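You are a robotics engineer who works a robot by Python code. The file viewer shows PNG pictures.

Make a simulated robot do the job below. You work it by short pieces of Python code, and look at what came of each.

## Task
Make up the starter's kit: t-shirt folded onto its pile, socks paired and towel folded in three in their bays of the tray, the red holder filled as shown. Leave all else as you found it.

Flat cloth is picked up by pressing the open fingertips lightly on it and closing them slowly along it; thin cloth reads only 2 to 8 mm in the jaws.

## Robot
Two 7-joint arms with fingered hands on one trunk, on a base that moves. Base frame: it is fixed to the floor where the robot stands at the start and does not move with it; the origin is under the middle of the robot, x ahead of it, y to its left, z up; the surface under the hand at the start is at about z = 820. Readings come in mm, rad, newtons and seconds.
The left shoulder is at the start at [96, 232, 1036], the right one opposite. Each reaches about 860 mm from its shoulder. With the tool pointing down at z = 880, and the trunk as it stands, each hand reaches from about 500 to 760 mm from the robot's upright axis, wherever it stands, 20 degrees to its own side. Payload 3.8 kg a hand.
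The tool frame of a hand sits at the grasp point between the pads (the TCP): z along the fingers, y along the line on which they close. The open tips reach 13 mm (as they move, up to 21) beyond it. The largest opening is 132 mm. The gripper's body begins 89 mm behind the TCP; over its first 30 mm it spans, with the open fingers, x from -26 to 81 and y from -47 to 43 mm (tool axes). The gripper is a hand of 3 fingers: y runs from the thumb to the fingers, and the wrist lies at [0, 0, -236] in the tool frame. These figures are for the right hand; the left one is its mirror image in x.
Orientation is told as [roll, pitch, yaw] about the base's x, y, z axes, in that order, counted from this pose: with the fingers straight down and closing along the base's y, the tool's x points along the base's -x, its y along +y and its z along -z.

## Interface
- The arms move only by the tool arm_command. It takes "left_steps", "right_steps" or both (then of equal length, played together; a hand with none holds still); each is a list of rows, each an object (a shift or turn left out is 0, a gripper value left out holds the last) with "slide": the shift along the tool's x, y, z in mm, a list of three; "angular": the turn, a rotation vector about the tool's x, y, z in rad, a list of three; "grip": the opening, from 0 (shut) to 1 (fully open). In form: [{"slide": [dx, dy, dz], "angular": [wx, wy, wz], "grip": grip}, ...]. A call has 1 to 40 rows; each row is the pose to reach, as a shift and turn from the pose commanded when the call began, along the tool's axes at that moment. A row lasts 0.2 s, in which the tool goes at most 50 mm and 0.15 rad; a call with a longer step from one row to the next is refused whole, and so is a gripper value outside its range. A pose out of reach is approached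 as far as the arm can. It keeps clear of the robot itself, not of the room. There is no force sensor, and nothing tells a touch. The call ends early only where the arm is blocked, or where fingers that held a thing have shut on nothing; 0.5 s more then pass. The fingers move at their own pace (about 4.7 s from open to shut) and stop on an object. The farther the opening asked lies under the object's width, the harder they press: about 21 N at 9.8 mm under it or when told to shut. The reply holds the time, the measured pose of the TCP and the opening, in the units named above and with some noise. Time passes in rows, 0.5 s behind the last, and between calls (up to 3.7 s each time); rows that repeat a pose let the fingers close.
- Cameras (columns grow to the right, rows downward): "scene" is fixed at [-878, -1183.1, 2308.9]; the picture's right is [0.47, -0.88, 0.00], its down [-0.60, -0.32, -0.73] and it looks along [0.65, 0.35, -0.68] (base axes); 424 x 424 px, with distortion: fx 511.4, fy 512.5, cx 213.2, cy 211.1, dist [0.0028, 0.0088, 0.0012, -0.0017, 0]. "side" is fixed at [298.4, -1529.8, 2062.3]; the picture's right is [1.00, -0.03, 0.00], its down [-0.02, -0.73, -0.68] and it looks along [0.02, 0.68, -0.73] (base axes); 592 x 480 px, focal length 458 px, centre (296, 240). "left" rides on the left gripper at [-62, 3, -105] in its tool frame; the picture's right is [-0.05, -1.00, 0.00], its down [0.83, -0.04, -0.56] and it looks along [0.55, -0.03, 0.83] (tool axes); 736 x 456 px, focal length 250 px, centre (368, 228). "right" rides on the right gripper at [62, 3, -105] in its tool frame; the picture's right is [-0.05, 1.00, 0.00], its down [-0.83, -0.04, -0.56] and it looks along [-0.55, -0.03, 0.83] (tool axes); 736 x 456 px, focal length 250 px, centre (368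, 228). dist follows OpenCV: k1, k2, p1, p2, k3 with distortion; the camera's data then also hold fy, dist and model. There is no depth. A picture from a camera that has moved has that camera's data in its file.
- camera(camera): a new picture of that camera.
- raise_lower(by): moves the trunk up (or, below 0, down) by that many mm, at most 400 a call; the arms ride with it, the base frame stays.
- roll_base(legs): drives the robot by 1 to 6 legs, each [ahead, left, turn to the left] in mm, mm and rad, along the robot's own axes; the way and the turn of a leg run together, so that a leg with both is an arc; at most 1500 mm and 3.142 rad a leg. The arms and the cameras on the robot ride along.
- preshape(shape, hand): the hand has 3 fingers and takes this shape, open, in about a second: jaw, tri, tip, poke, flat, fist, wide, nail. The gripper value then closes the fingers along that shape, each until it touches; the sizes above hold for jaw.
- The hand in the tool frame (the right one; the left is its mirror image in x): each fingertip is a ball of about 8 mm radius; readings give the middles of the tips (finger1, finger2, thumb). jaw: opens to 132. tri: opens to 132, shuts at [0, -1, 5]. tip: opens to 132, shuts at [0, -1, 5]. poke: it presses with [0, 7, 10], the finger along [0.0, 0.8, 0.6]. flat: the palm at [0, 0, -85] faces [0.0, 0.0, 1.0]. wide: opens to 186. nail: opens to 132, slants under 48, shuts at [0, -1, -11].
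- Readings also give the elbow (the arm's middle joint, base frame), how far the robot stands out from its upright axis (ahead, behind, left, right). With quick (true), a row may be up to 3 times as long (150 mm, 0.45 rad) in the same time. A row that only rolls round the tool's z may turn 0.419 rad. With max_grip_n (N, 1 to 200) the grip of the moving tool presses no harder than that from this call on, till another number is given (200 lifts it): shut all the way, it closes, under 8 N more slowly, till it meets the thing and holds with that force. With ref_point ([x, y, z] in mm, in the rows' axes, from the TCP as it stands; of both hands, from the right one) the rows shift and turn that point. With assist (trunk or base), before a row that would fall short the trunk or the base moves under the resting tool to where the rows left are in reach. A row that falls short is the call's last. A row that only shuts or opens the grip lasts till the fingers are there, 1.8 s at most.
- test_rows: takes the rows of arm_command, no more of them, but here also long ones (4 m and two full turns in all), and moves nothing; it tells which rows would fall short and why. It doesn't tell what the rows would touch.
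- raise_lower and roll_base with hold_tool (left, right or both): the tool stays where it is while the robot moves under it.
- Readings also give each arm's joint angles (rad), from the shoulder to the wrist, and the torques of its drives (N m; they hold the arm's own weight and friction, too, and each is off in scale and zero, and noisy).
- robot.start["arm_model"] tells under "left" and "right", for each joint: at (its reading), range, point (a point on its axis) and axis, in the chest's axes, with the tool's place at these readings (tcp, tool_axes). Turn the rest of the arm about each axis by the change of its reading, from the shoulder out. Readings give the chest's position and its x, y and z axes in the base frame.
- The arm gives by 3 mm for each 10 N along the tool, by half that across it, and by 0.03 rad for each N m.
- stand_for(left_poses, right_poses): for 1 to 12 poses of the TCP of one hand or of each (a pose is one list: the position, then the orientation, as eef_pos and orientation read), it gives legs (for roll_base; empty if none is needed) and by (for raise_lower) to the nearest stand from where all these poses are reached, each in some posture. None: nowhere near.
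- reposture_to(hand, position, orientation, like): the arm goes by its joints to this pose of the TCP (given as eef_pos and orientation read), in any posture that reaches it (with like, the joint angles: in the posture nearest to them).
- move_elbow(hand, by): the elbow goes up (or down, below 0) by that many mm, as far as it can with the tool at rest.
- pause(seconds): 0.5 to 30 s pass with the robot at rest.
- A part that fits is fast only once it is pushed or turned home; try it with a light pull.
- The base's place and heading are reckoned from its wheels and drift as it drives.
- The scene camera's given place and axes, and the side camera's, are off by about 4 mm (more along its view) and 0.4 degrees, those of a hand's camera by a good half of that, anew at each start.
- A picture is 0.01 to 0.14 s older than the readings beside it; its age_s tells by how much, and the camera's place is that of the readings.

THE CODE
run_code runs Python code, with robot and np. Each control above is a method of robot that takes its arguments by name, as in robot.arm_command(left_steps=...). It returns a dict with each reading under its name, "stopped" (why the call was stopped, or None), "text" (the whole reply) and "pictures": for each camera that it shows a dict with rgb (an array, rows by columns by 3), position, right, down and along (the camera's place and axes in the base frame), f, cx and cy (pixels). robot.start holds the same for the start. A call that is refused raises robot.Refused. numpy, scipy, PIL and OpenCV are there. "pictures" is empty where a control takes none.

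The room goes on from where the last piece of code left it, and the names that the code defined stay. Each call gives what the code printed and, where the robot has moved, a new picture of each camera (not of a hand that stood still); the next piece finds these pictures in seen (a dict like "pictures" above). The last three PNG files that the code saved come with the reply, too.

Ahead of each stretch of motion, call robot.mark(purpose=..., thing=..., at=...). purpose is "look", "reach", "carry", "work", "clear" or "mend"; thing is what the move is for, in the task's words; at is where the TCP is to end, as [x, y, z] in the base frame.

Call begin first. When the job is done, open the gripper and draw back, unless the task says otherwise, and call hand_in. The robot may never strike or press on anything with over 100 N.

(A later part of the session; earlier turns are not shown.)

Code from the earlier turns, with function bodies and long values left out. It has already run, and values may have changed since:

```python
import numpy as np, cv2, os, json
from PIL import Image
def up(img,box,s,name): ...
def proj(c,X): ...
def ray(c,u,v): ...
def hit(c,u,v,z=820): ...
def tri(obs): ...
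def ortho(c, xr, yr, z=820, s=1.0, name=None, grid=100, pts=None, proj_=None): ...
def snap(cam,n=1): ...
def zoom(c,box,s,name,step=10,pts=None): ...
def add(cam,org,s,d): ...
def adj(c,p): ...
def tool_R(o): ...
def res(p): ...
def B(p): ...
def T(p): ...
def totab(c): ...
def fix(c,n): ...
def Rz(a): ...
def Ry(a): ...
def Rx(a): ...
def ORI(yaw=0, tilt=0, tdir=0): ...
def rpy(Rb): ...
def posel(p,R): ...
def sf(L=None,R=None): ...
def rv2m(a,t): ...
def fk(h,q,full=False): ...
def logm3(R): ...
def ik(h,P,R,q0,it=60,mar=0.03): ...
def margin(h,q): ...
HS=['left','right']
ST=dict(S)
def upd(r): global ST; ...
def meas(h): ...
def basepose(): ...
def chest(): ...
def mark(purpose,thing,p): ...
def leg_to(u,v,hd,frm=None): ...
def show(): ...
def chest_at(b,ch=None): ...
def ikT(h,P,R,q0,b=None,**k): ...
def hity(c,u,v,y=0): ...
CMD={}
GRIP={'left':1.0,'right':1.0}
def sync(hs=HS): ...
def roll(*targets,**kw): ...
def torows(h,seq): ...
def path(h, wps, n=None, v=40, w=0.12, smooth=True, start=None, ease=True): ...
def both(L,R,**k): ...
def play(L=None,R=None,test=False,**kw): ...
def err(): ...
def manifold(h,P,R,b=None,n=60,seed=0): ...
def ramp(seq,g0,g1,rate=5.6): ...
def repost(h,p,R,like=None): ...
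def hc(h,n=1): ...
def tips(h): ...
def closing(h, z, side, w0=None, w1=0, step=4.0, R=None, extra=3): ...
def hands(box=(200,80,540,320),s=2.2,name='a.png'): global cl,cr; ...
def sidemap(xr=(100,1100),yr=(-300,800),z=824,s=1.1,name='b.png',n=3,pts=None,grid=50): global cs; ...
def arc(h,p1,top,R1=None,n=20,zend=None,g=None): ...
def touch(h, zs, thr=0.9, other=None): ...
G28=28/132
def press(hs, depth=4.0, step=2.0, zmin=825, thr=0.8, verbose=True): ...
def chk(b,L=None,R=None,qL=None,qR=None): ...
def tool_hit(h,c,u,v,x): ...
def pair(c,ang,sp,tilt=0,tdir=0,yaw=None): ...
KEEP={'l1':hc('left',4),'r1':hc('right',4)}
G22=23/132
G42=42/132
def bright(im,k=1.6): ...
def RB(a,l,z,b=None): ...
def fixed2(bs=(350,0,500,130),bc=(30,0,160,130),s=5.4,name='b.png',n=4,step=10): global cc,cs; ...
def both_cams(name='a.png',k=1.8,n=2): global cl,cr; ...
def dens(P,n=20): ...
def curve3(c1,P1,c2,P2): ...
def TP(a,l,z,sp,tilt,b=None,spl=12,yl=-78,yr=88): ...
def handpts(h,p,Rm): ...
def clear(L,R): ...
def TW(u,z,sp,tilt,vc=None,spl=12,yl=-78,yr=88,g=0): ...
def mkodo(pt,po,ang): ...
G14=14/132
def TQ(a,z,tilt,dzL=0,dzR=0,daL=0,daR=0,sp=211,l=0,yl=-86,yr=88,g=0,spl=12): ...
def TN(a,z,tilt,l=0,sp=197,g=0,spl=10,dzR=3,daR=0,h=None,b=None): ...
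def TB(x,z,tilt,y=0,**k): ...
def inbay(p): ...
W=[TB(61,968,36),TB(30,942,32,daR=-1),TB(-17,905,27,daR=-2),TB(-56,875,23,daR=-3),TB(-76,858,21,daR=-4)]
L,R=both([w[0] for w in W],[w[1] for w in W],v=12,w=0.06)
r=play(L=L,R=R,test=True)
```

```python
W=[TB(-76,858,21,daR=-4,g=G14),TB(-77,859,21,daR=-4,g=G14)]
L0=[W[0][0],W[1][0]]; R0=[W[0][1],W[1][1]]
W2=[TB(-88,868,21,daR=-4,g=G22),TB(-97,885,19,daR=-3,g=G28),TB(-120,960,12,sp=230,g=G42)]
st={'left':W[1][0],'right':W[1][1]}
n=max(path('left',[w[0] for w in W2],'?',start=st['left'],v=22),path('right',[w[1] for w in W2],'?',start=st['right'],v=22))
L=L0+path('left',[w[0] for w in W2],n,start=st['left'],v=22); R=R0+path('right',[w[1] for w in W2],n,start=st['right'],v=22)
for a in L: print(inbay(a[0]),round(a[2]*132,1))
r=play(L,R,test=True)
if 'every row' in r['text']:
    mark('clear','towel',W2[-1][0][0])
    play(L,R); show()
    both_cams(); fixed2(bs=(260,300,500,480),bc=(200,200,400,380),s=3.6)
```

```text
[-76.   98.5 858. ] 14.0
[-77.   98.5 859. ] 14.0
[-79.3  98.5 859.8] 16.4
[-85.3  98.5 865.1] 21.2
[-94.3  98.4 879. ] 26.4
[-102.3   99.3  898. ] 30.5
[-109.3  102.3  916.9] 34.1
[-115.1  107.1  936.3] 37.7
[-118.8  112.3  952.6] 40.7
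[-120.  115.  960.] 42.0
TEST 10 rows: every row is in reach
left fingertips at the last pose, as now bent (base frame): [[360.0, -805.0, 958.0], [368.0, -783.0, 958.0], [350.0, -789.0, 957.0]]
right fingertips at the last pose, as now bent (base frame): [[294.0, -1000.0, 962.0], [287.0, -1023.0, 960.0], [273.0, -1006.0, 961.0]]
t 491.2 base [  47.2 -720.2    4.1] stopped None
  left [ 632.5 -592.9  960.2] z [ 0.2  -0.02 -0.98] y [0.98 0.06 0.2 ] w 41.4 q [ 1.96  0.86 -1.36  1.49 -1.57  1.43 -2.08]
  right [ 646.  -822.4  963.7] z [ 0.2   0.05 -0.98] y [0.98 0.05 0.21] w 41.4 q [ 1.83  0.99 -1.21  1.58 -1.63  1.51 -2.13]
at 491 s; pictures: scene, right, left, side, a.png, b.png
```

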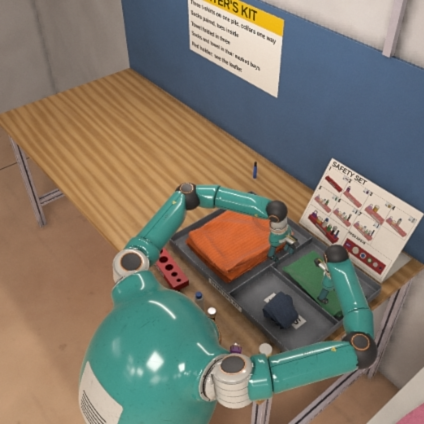

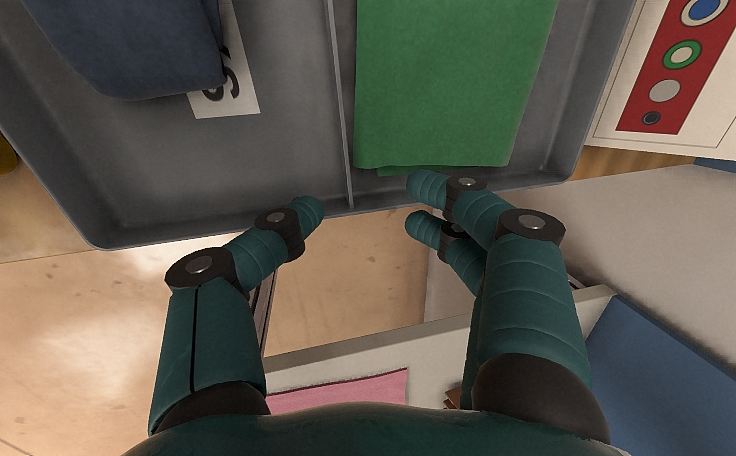

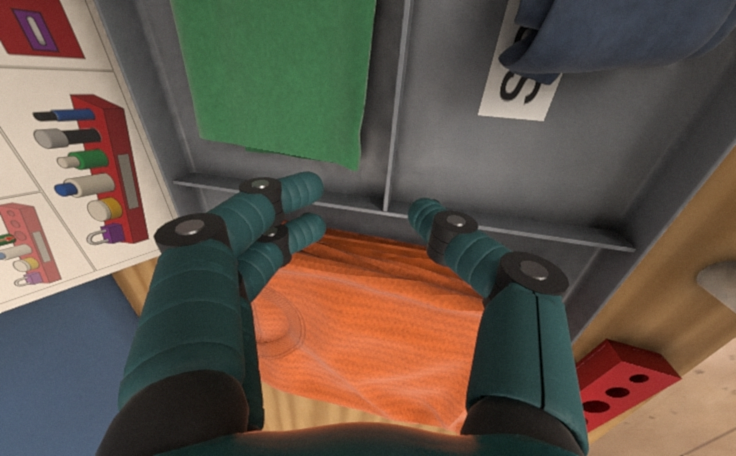

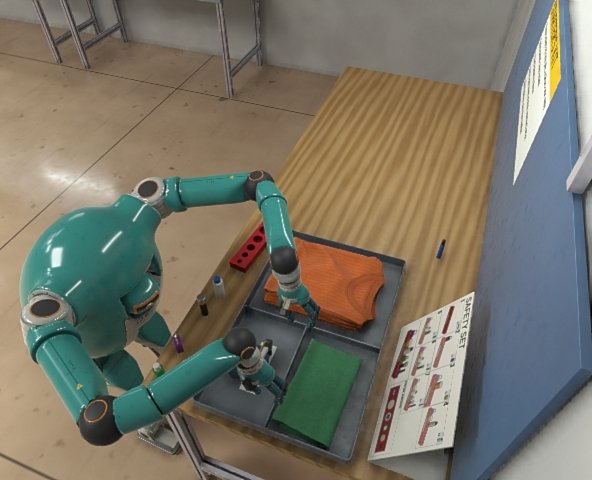

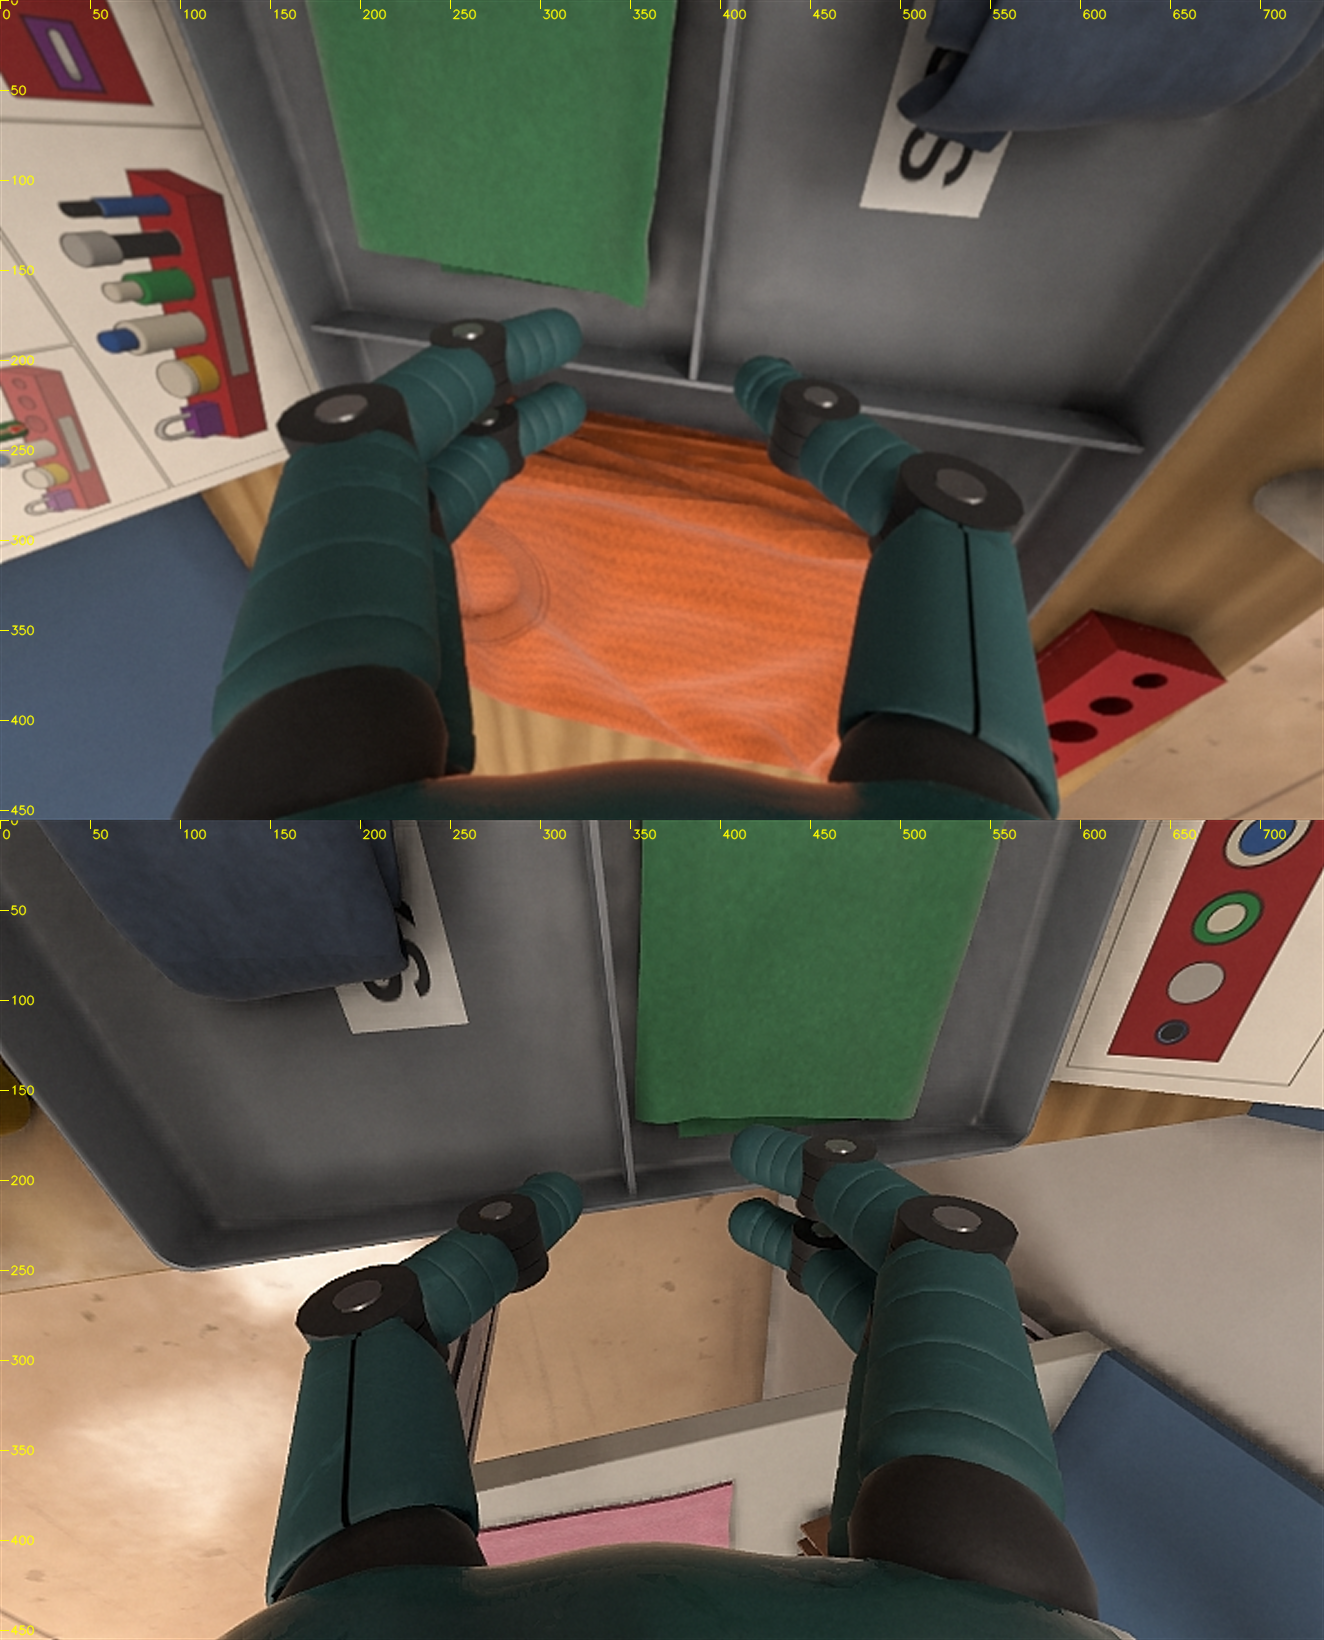

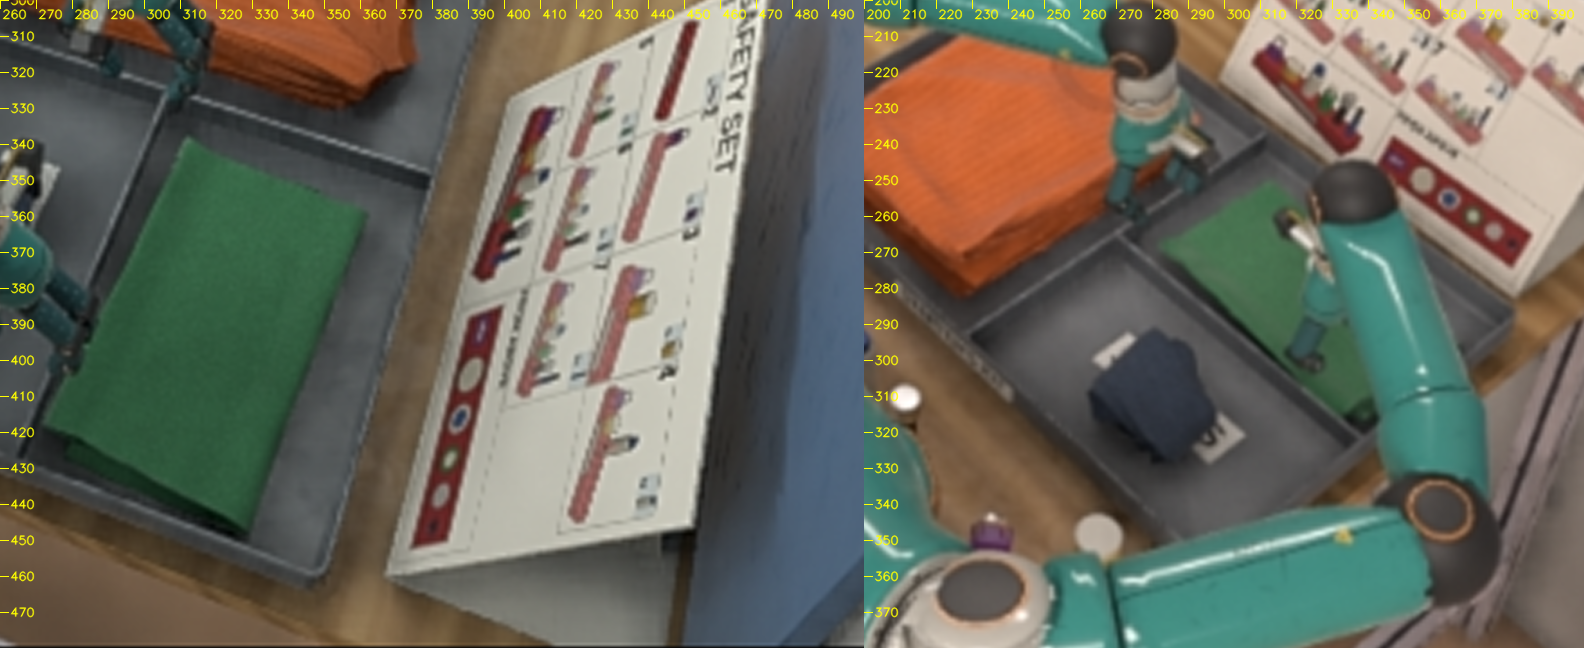

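```python
cs=fix(snap('side',8),'side')
cl=hc('left',4);cr=hc('right',4)
a=bright(ortho(cs,(580,860),(-920,-550),838,3,None,50)) if False else ortho(cs,(580,860),(-920,-550),838,3,None,50)
Image.fromarray(np.clip(a.astype(float)*1.7,0,255).astype(np.uint8)).save('a.png')
z1=zoom(cr,(330,110,540,210),6,None,10); z2=zoom(cl,(180,100,390,200),6,None,10)
Image.fromarray(np.clip(np.vstack([z1,z2]).astype(float)*1.5,0,255).astype(np.uint8)).save('b.png')
z3=zoom(cs,(260,400,345,460),14,None,10)
Image.fromarray(np.clip(z3.astype(float)*2.2,0,255).astype(np.uint8)).save('c.png')
```

```text
at 491 s; pictures: a.png, b.png, c.png
```

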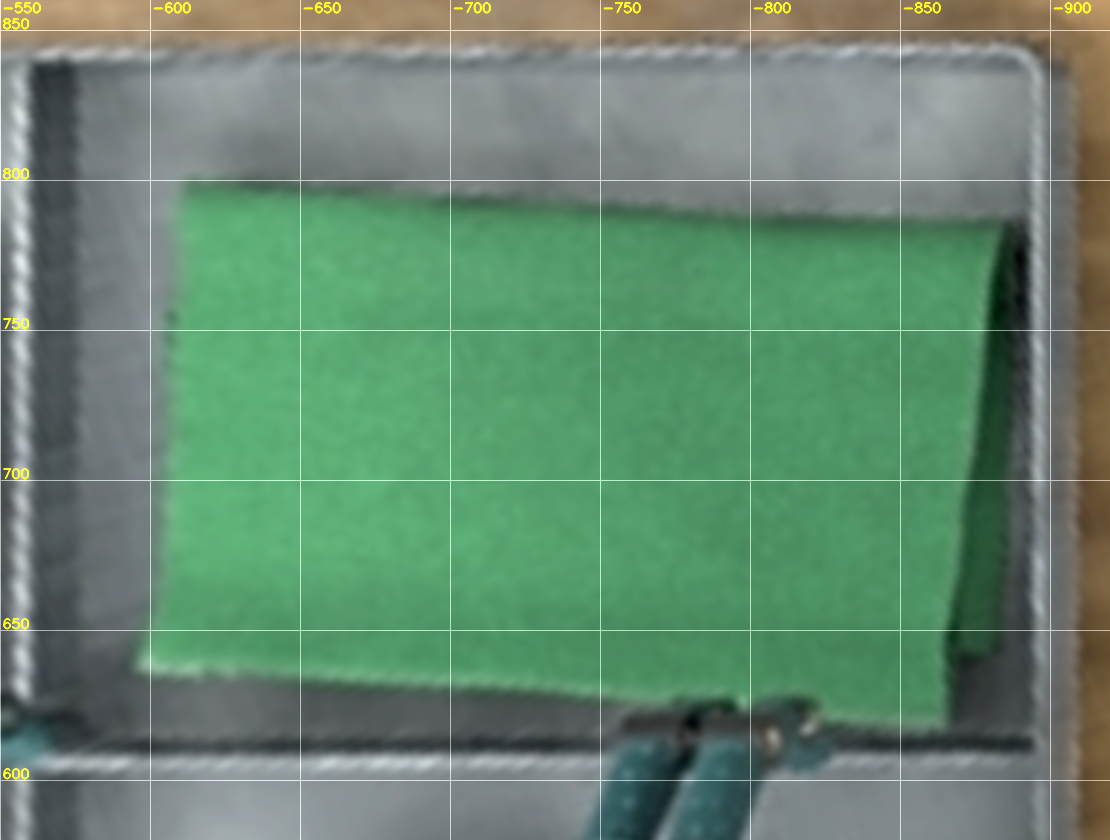

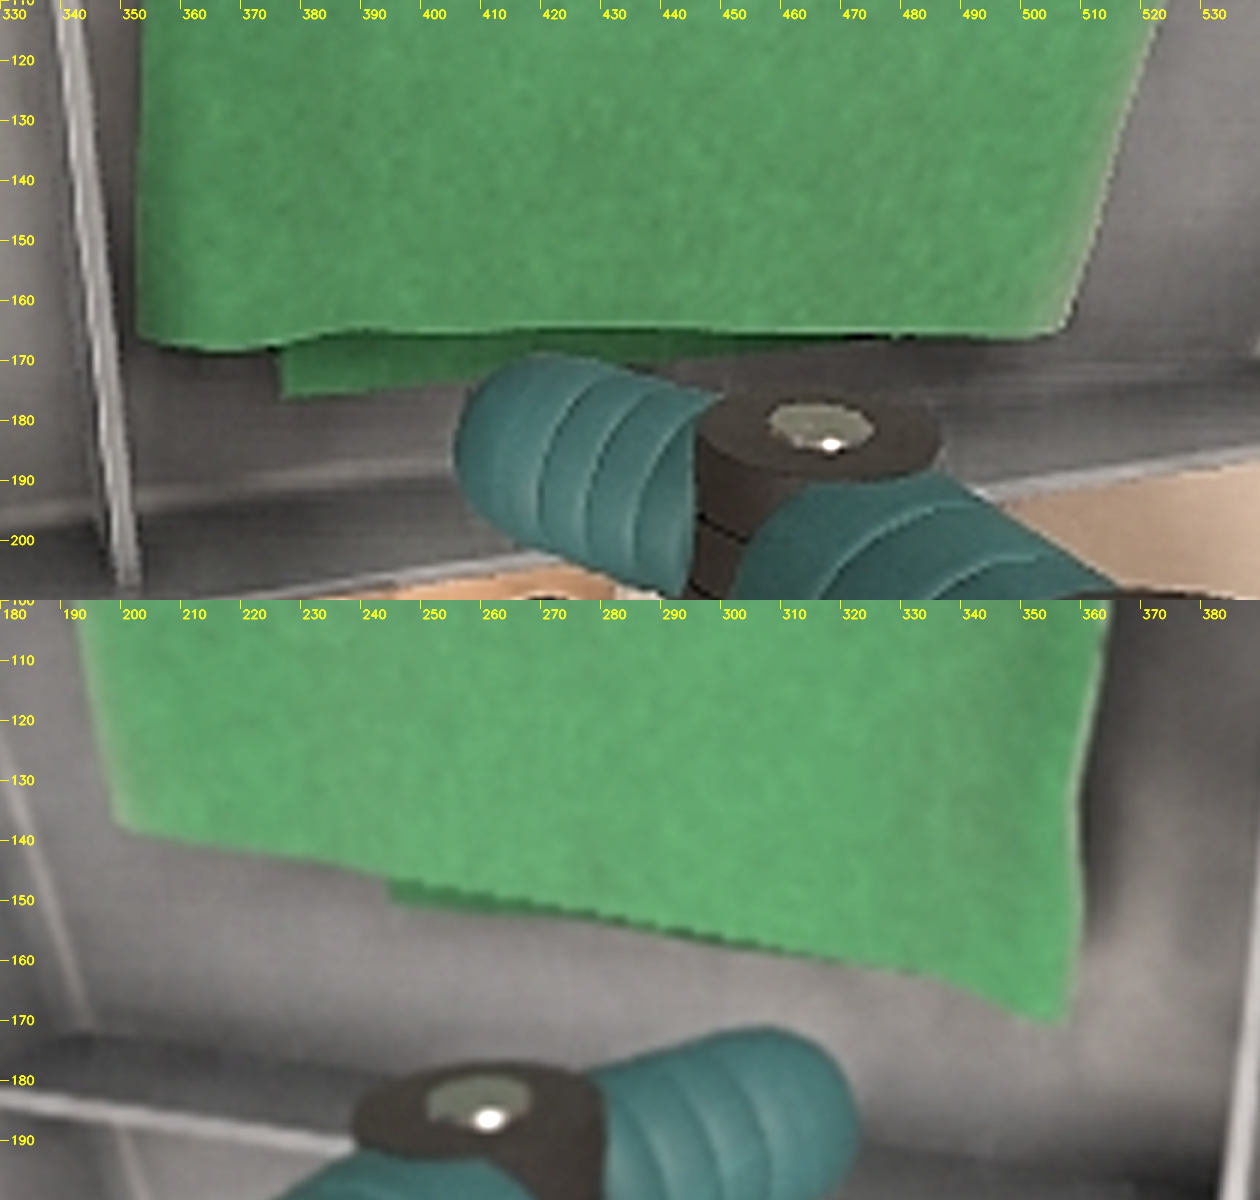

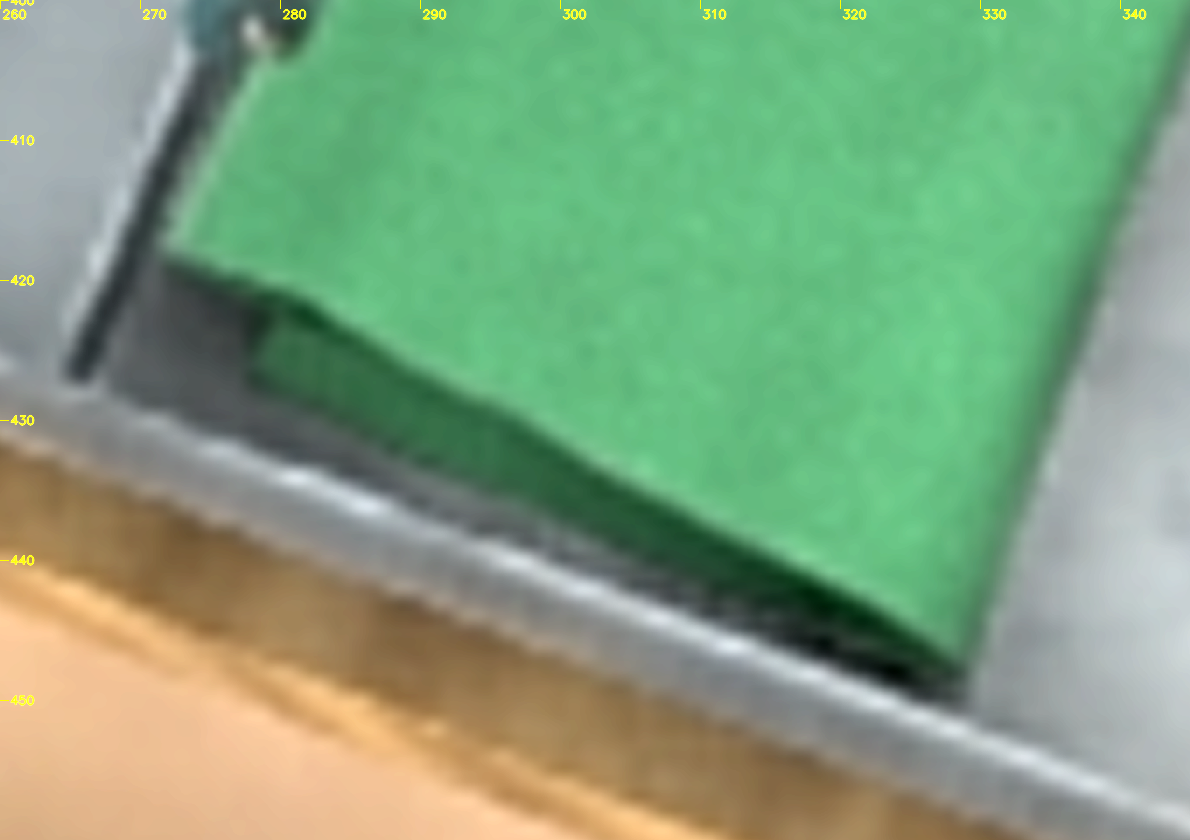

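```python
def t2o(p,pt=(610,-898),po=(651,-873),a=3.3):
    p=np.array(p,float); q=Rz(a)[:2,:2]@(p[:2]-np.array(pt))+np.array(po)
    return np.r_[q,p[2:]]
IT={'padlock':(275,-770,860),'jar':(341,-823,865),'white':(292,-539,895),'green':(272,-864,885),'torch':(282,-622,900)}
HO=[(331,-182),(324,-236),(317,-287),(311,-333),(306,-373),(302,-407)]
for bt in [(-150,-300),(-190,-280)]:
    b=np.r_[t2o(bt),3.3]
    print('base',b)
    q0=np.array(ST['right_joint angles']); q0[6]=1.0
    chk(b,R=[(t2o(p),ORI(86)) for p in IT.values()]+[(t2o((u,v,z)),ORI(86)) for (u,v) in HO[::-1] for z in (990,880)],qR=q0)
print({k:ST[k] for k in ST if 'stand' in k or 'chest' in k or 'trunk' in k})
print(ST['text'])
print(KEEP.keys())
```

```text
base [-142.16306875 -319.74025415    3.3       ]
   right [ 309. -764.  860.] e 0.0 q [ 1.36  1.8  -1.25  1.83 -1.4   1.23  0.5 ] mar 0.68 elbow [  40. -855. 1190.]
   right [ 378. -814.  865.] e 0.0 q [ 1.42  1.62 -1.25  1.42 -1.38  1.34  0.26] mar 0.67 elbow [  87. -840. 1164.]
   right [ 313. -533.  895.] e 0.0 q [ 1.67  1.37 -1.26  2.06 -1.5   1.46  1.2 ] mar 0.46 elbow [ 161. -789. 1162.]
   right [ 312. -859.  885.] e 0.0 q [ 1.41  1.86 -1.34  1.57 -1.28  1.27  0.16] mar 0.71 elbow [  24. -857. 1202.]
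   right [ 308. -616.  900.] e 0.0 q [ 1.59  1.59 -1.24  2.06 -1.46  1.41  0.97] mar 0.46 elbow [ 102. -829. 1180.]
   right [ 315. -401.  990.] e 0.1 q [ 2.04  1.04 -1.33  1.89 -1.31  1.57  1.43] mar 0.43 elbow [ 225. -686. 1218.]
   right [ 315. -401.  880.] e 0.0 q [ 1.91  0.99 -1.49  1.93 -1.49  1.37  1.47] mar 0.58 elbow [ 236. -683. 1174.]
   right [ 317. -366.  990.] e 0.0 q [ 2.15  0.95 -1.46  1.82 -1.25  1.49  1.44] mar 0.52 elbow [ 231. -653. 1241.]
   right [ 317. -366.  880.] e 0.0 q [ 1.99  0.89 -1.58  1.86 -1.45  1.31  1.5 ] mar 0.65 elbow [ 247. -648. 1189.]
   right [ 320. -326.  990.] e 0.0 q [ 2.2   0.83 -1.51  1.73 -1.23  1.46  1.46] mar 0.55 elbow [ 240. -613. 1249.]
   right [ 320. -326.  880.] e 0.0 q [ 2.04  0.77 -1.61  1.77 -1.41  1.29  1.52] mar 0.72 elbow [ 256. -608. 1194.]
   right [ 323. -280.  990.] e 0.0 q [ 2.24  0.7  -1.52  1.6  -1.21  1.45  1.47] mar 0.55 elbow [ 245. -568. 1251.]
   right [ 323. -280.  880.] e 0.0 q [ 2.07  0.64 -1.62  1.64 -1.38  1.29  1.52] mar 0.72 elbow [ 261. -562. 1194.]
   right [ 327. -229.  990.] e 0.0 q [ 2.26  0.54 -1.53  1.42 -1.19  1.46  1.45] mar 0.54 elbow [ 245. -515. 1248.]
   right [ 327. -229.  880.] e 0.0 q [ 2.1   0.48 -1.62  1.46 -1.34  1.3   1.5 ] mar 0.71 elbow [ 259. -510. 1190.]
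   right [ 331. -174.  990.] e 0.0 q [ 2.29  0.35 -1.53  1.19 -1.17  1.49  1.41] mar 0.52 elbow [ 236. -457. 1240.]
   right [ 331. -174.  880.] e 0.0 q [ 2.13  0.3  -1.62  1.23 -1.29  1.32  1.45] mar 0.68 elbow [ 249. -454. 1182.]
base [-183.24802195 -302.0759789     3.3       ]
   right [ 309. -764.  860.] e 0.0 q [ 1.4   1.69 -1.25  1.62 -1.4   1.29  0.4 ] mar 0.72 elbow [  28. -829. 1174.]
   right [ 378. -814.  865.] e 0.0 q [ 1.48  1.48 -1.28  1.14 -1.39  1.4   0.13] mar 0.61 elbow [  83. -802. 1148.]
   right [ 313. -533.  895.] e 0.0 q [ 1.7   1.34 -1.3   1.89 -1.49  1.45  1.06] mar 0.56 elbow [ 126. -765. 1164.]
   right [ 312. -859.  885.] e 0.0 q [ 1.47  1.73 -1.36  1.34 -1.29  1.33  0.07] mar 0.67 elbow [  20. -831. 1183.]
   right [ 308. -616.  900.] e 0.0 q [ 1.65  1.54 -1.31  1.88 -1.44  1.41  0.85] mar 0.59 elbow [  77. -802. 1179.]
   right [ 315. -401.  990.] e 0.1 q [ 2.05  1.05 -1.38  1.75 -1.31  1.57  1.28] mar 0.44 elbow [ 183. -669. 1219.]
   right [ 315. -401.  880.] e 0.0 q [ 1.91  1.   -1.51  1.79 -1.46  1.36  1.31] mar 0.65 elbow [ 193. -667. 1175.]
   right [ 317. -366.  990.] e 0.0 q [ 2.14  0.96 -1.49  1.69 -1.26  1.5   1.3 ] mar 0.51 elbow [ 191. -637. 1238.]
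   right [ 317. -366.  880.] e 0.0 q [ 1.98  0.91 -1.59  1.73 -1.42  1.32  1.34] mar 0.69 elbow [ 205. -634. 1187.]
   right [ 320. -326.  990.] e 0.0 q [ 2.19  0.84 -1.53  1.6  -1.23  1.48  1.32] mar 0.53 elbow [ 199. -599. 1244.]
   right [ 320. -326.  880.] e 0.0 q [ 2.03  0.79 -1.62  1.64 -1.39  1.3   1.37] mar 0.7 elbow [ 214. -596. 1190.]
   right [ 323. -280.  990.] e 0.0 q [ 2.22  0.7  -1.55  1.47 -1.21  1.47  1.33] mar 0.54 elbow [ 206. -554. 1245.]
   right [ 323. -280.  880.] e 0.0 q [ 2.06  0.65 -1.63  1.51 -1.36  1.3   1.38] mar 0.7 elbow [ 220. -551. 1189.]
   right [ 327. -229.  990.] e 0.0 q [ 2.24  0.54 -1.55  1.29 -1.19  1.48  1.32] mar 0.52 elbow [ 206. -502. 1242.]
   right [ 327. -229.  880.] e 0.0 q [ 2.08  0.49 -1.63  1.34 -1.32  1.32  1.36] mar 0.69 elbow [ 220. -499. 1184.]
   right [ 331. -174.  990.] e 0.0 q [ 2.26  0.35 -1.56  1.05 -1.17  1.51  1.27] mar 0.5 elbow [ 197. -442. 1233.]
   right [ 331. -174.  880.] e 0.0 q [ 2.1   0.31 -1.63  1.1  -1.28  1.34  1.31] mar 0.66 elbow [ 210. -441. 1175.]
{'trunk travel left (down, up)': [-423.0, 58.0], 'stands out': [650.0, 280.0, 410.0, 450.0], 'chest position': [-208.4, -690.7, 1125.7], 'chest axes': [[0.8881, -0.2994, -0.3489], [0.3195, 0.9476, 0.0002], [0.3305, -0.1116, 0.9372]]}
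clock: 491.2
left_eef_pos: [355.3, -790.8, 960.2]
left_orientation: [0.204, -0.035, -1.914]
left_width: 41.4
left_shape: jaw
left_fingertips: [[-11.7, 28.2, 5.0], [11.9, 28.7, 4.5], [-0.2, -30.1, 3.9]]
left_joint angles: [1.96, 0.857, -1.358, 1.491, -1.569, 1.431, -2.084]
left_joint torques: [17.76, 5.33, 5.53, -0.64, -0.09, -0.17, -0.06]
left_elbow: [230.0, -479.9, 1187.8]
right_eef_pos: [279.4, -1007.8, 963.7]
right_orientation: [0.209, 0.037, -1.904]
right_width: 41.4
right_shape: jaw
right_fingertips: [[12.2, 28.6, 4.9], [-12.0, 28.8, 5.0], [0.1, -29.8, 4.0]]
right_joint angles: [1.834, 0.988, -1.206, 1.578, -1.634, 1.508, -2.128]
right_joint torques: [11.71, 3.07, 9.03, -0.62, -0.27, -0.25, 0.23]
right_elbow: [-18.9, -1161.9, 1167.8]
left joints allow a turn about the tool's z of: [0.873, -5.061]
right joints allow a turn about the tool's z of: [5.061, -0.873]
trunk travel left (down, up): [-423.0, 58.0]
robot x, y, heading: [-233.9, -682.8, -0.323]
stands out: [650.0, 280.0, 410.0, 450.0]
chest position: [-208.4, -690.7, 1125.7]
chest axes: [[0.8881, -0.2994, -0.3489], [0.3195, 0.9476, 0.0002], [0.3305, -0.1116, 0.9372]]
dict_keys(['l1', 'r1', 'l2', 'r2', 'leafL', 'leafR'])
at 491 s; pictures: none, as the robot has not moved
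```

```python
ims=[KEEP[k]['rgb'] for k in ('l1','r1','l2','r2')]
Image.fromarray(np.vstack([np.hstack(ims[:2]),np.hstack(ims[2:])])).save('a.png')
ims=[cv2.resize(KEEP[k]['rgb'],None,fx=1.8,fy=1.8,interpolation=cv2.INTER_CUBIC) for k in ('leafL','leafR')]
Image.fromarray(np.vstack(ims)).save('b.png')
z3=zoom(cs,(140,215,280,390),7,None,10)
Image.fromarray(np.clip(z3.astype(float)*1.5,0,255).astype(np.uint8)).save('c.png')
```

```text
at 491 s; pictures: a.png, b.png, c.png
```

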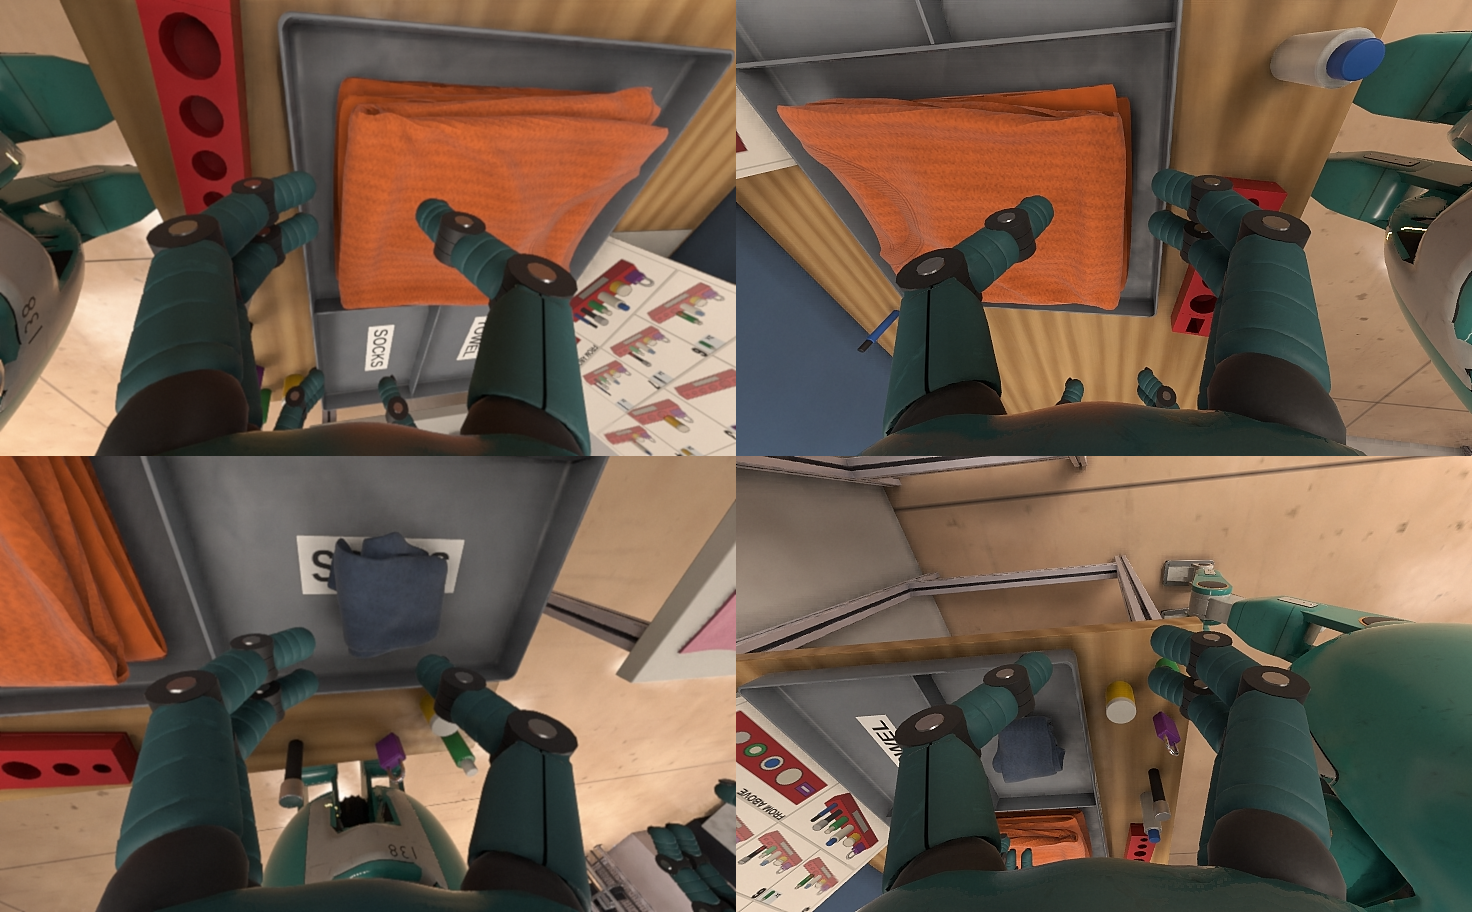

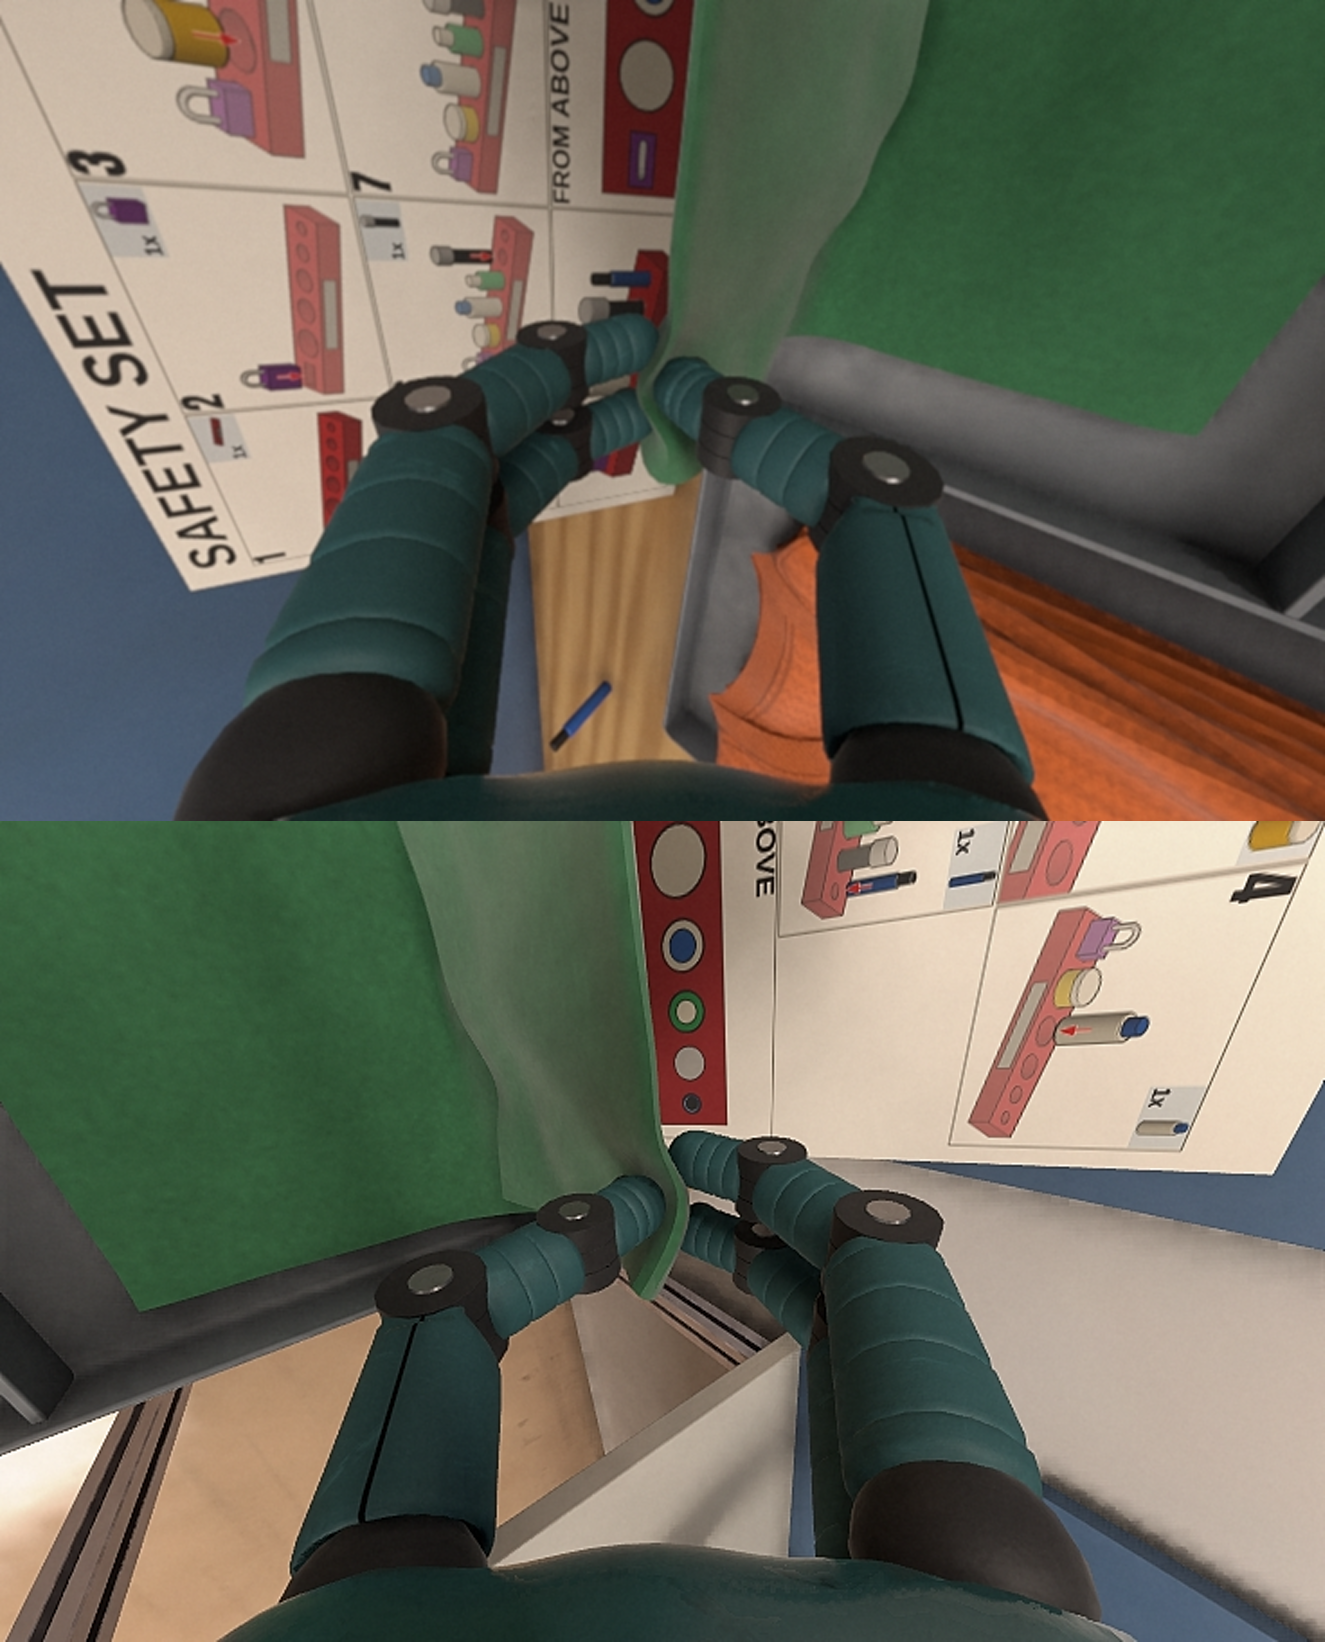

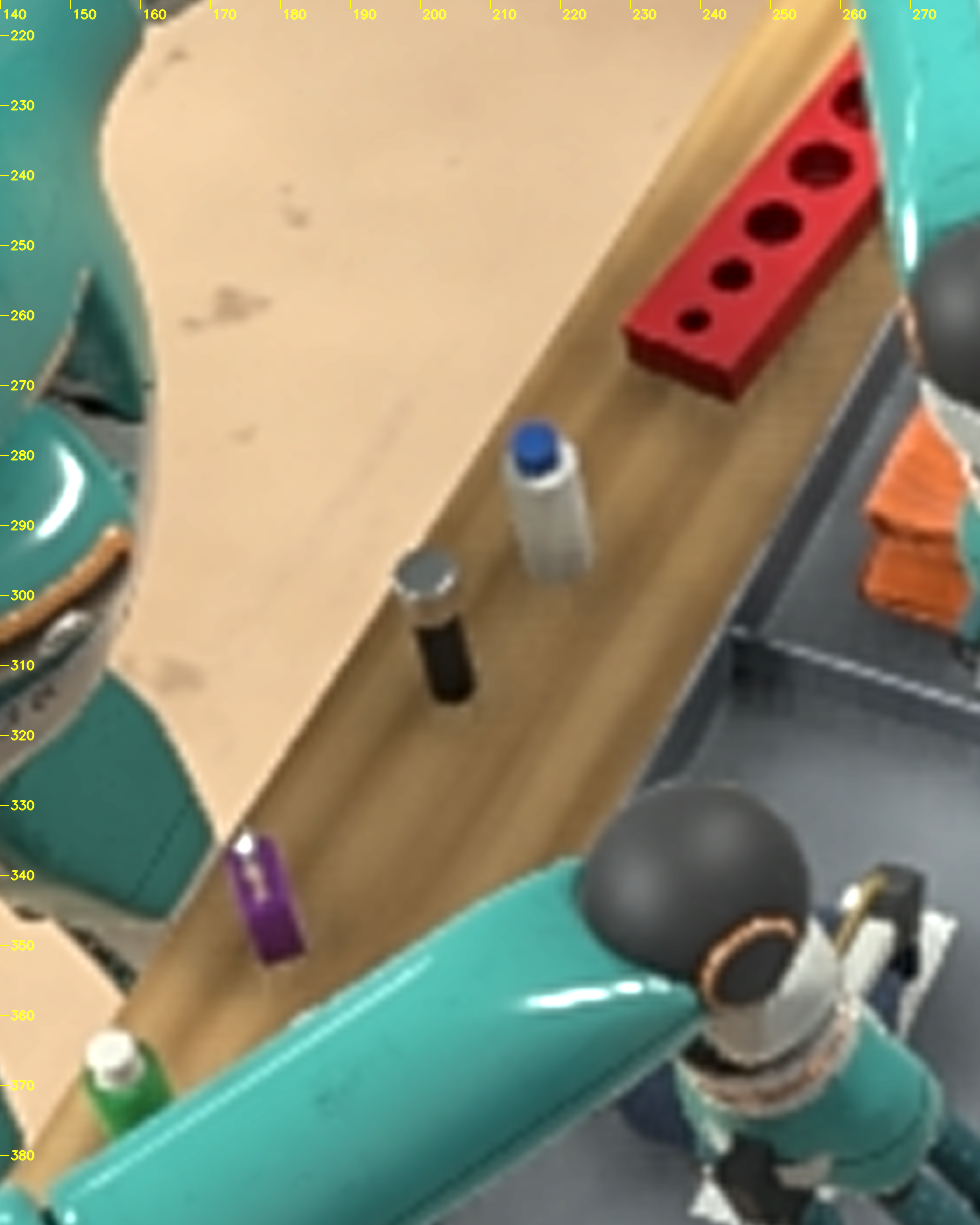

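```python
mark('reach','padlock',t2o((430,-400,962)))
r=roll((-160,-312,3.3)); sync(); show()
both_cams(); fixed2(bs=(140,200,300,400),bc=(110,220,290,390),s=4.4)
```

```text
t 495.4 base [-165.5 -294.3    4.4] stopped None
  left [ 415.9 -162.5  960.3] z [ 0.21 -0.02 -0.98] y [0.98 0.07 0.2 ] w 41.4 q [ 1.96  0.86 -1.36  1.49 -1.57  1.43 -2.08]
  right [ 430.9 -391.9  963.7] z [ 0.21  0.05 -0.98] y [0.98 0.06 0.21] w 41.4 q [ 1.83  0.99 -1.21  1.58 -1.63  1.51 -2.13]
at 495 s; pictures: scene, right, left, side, a.png, b.png
```

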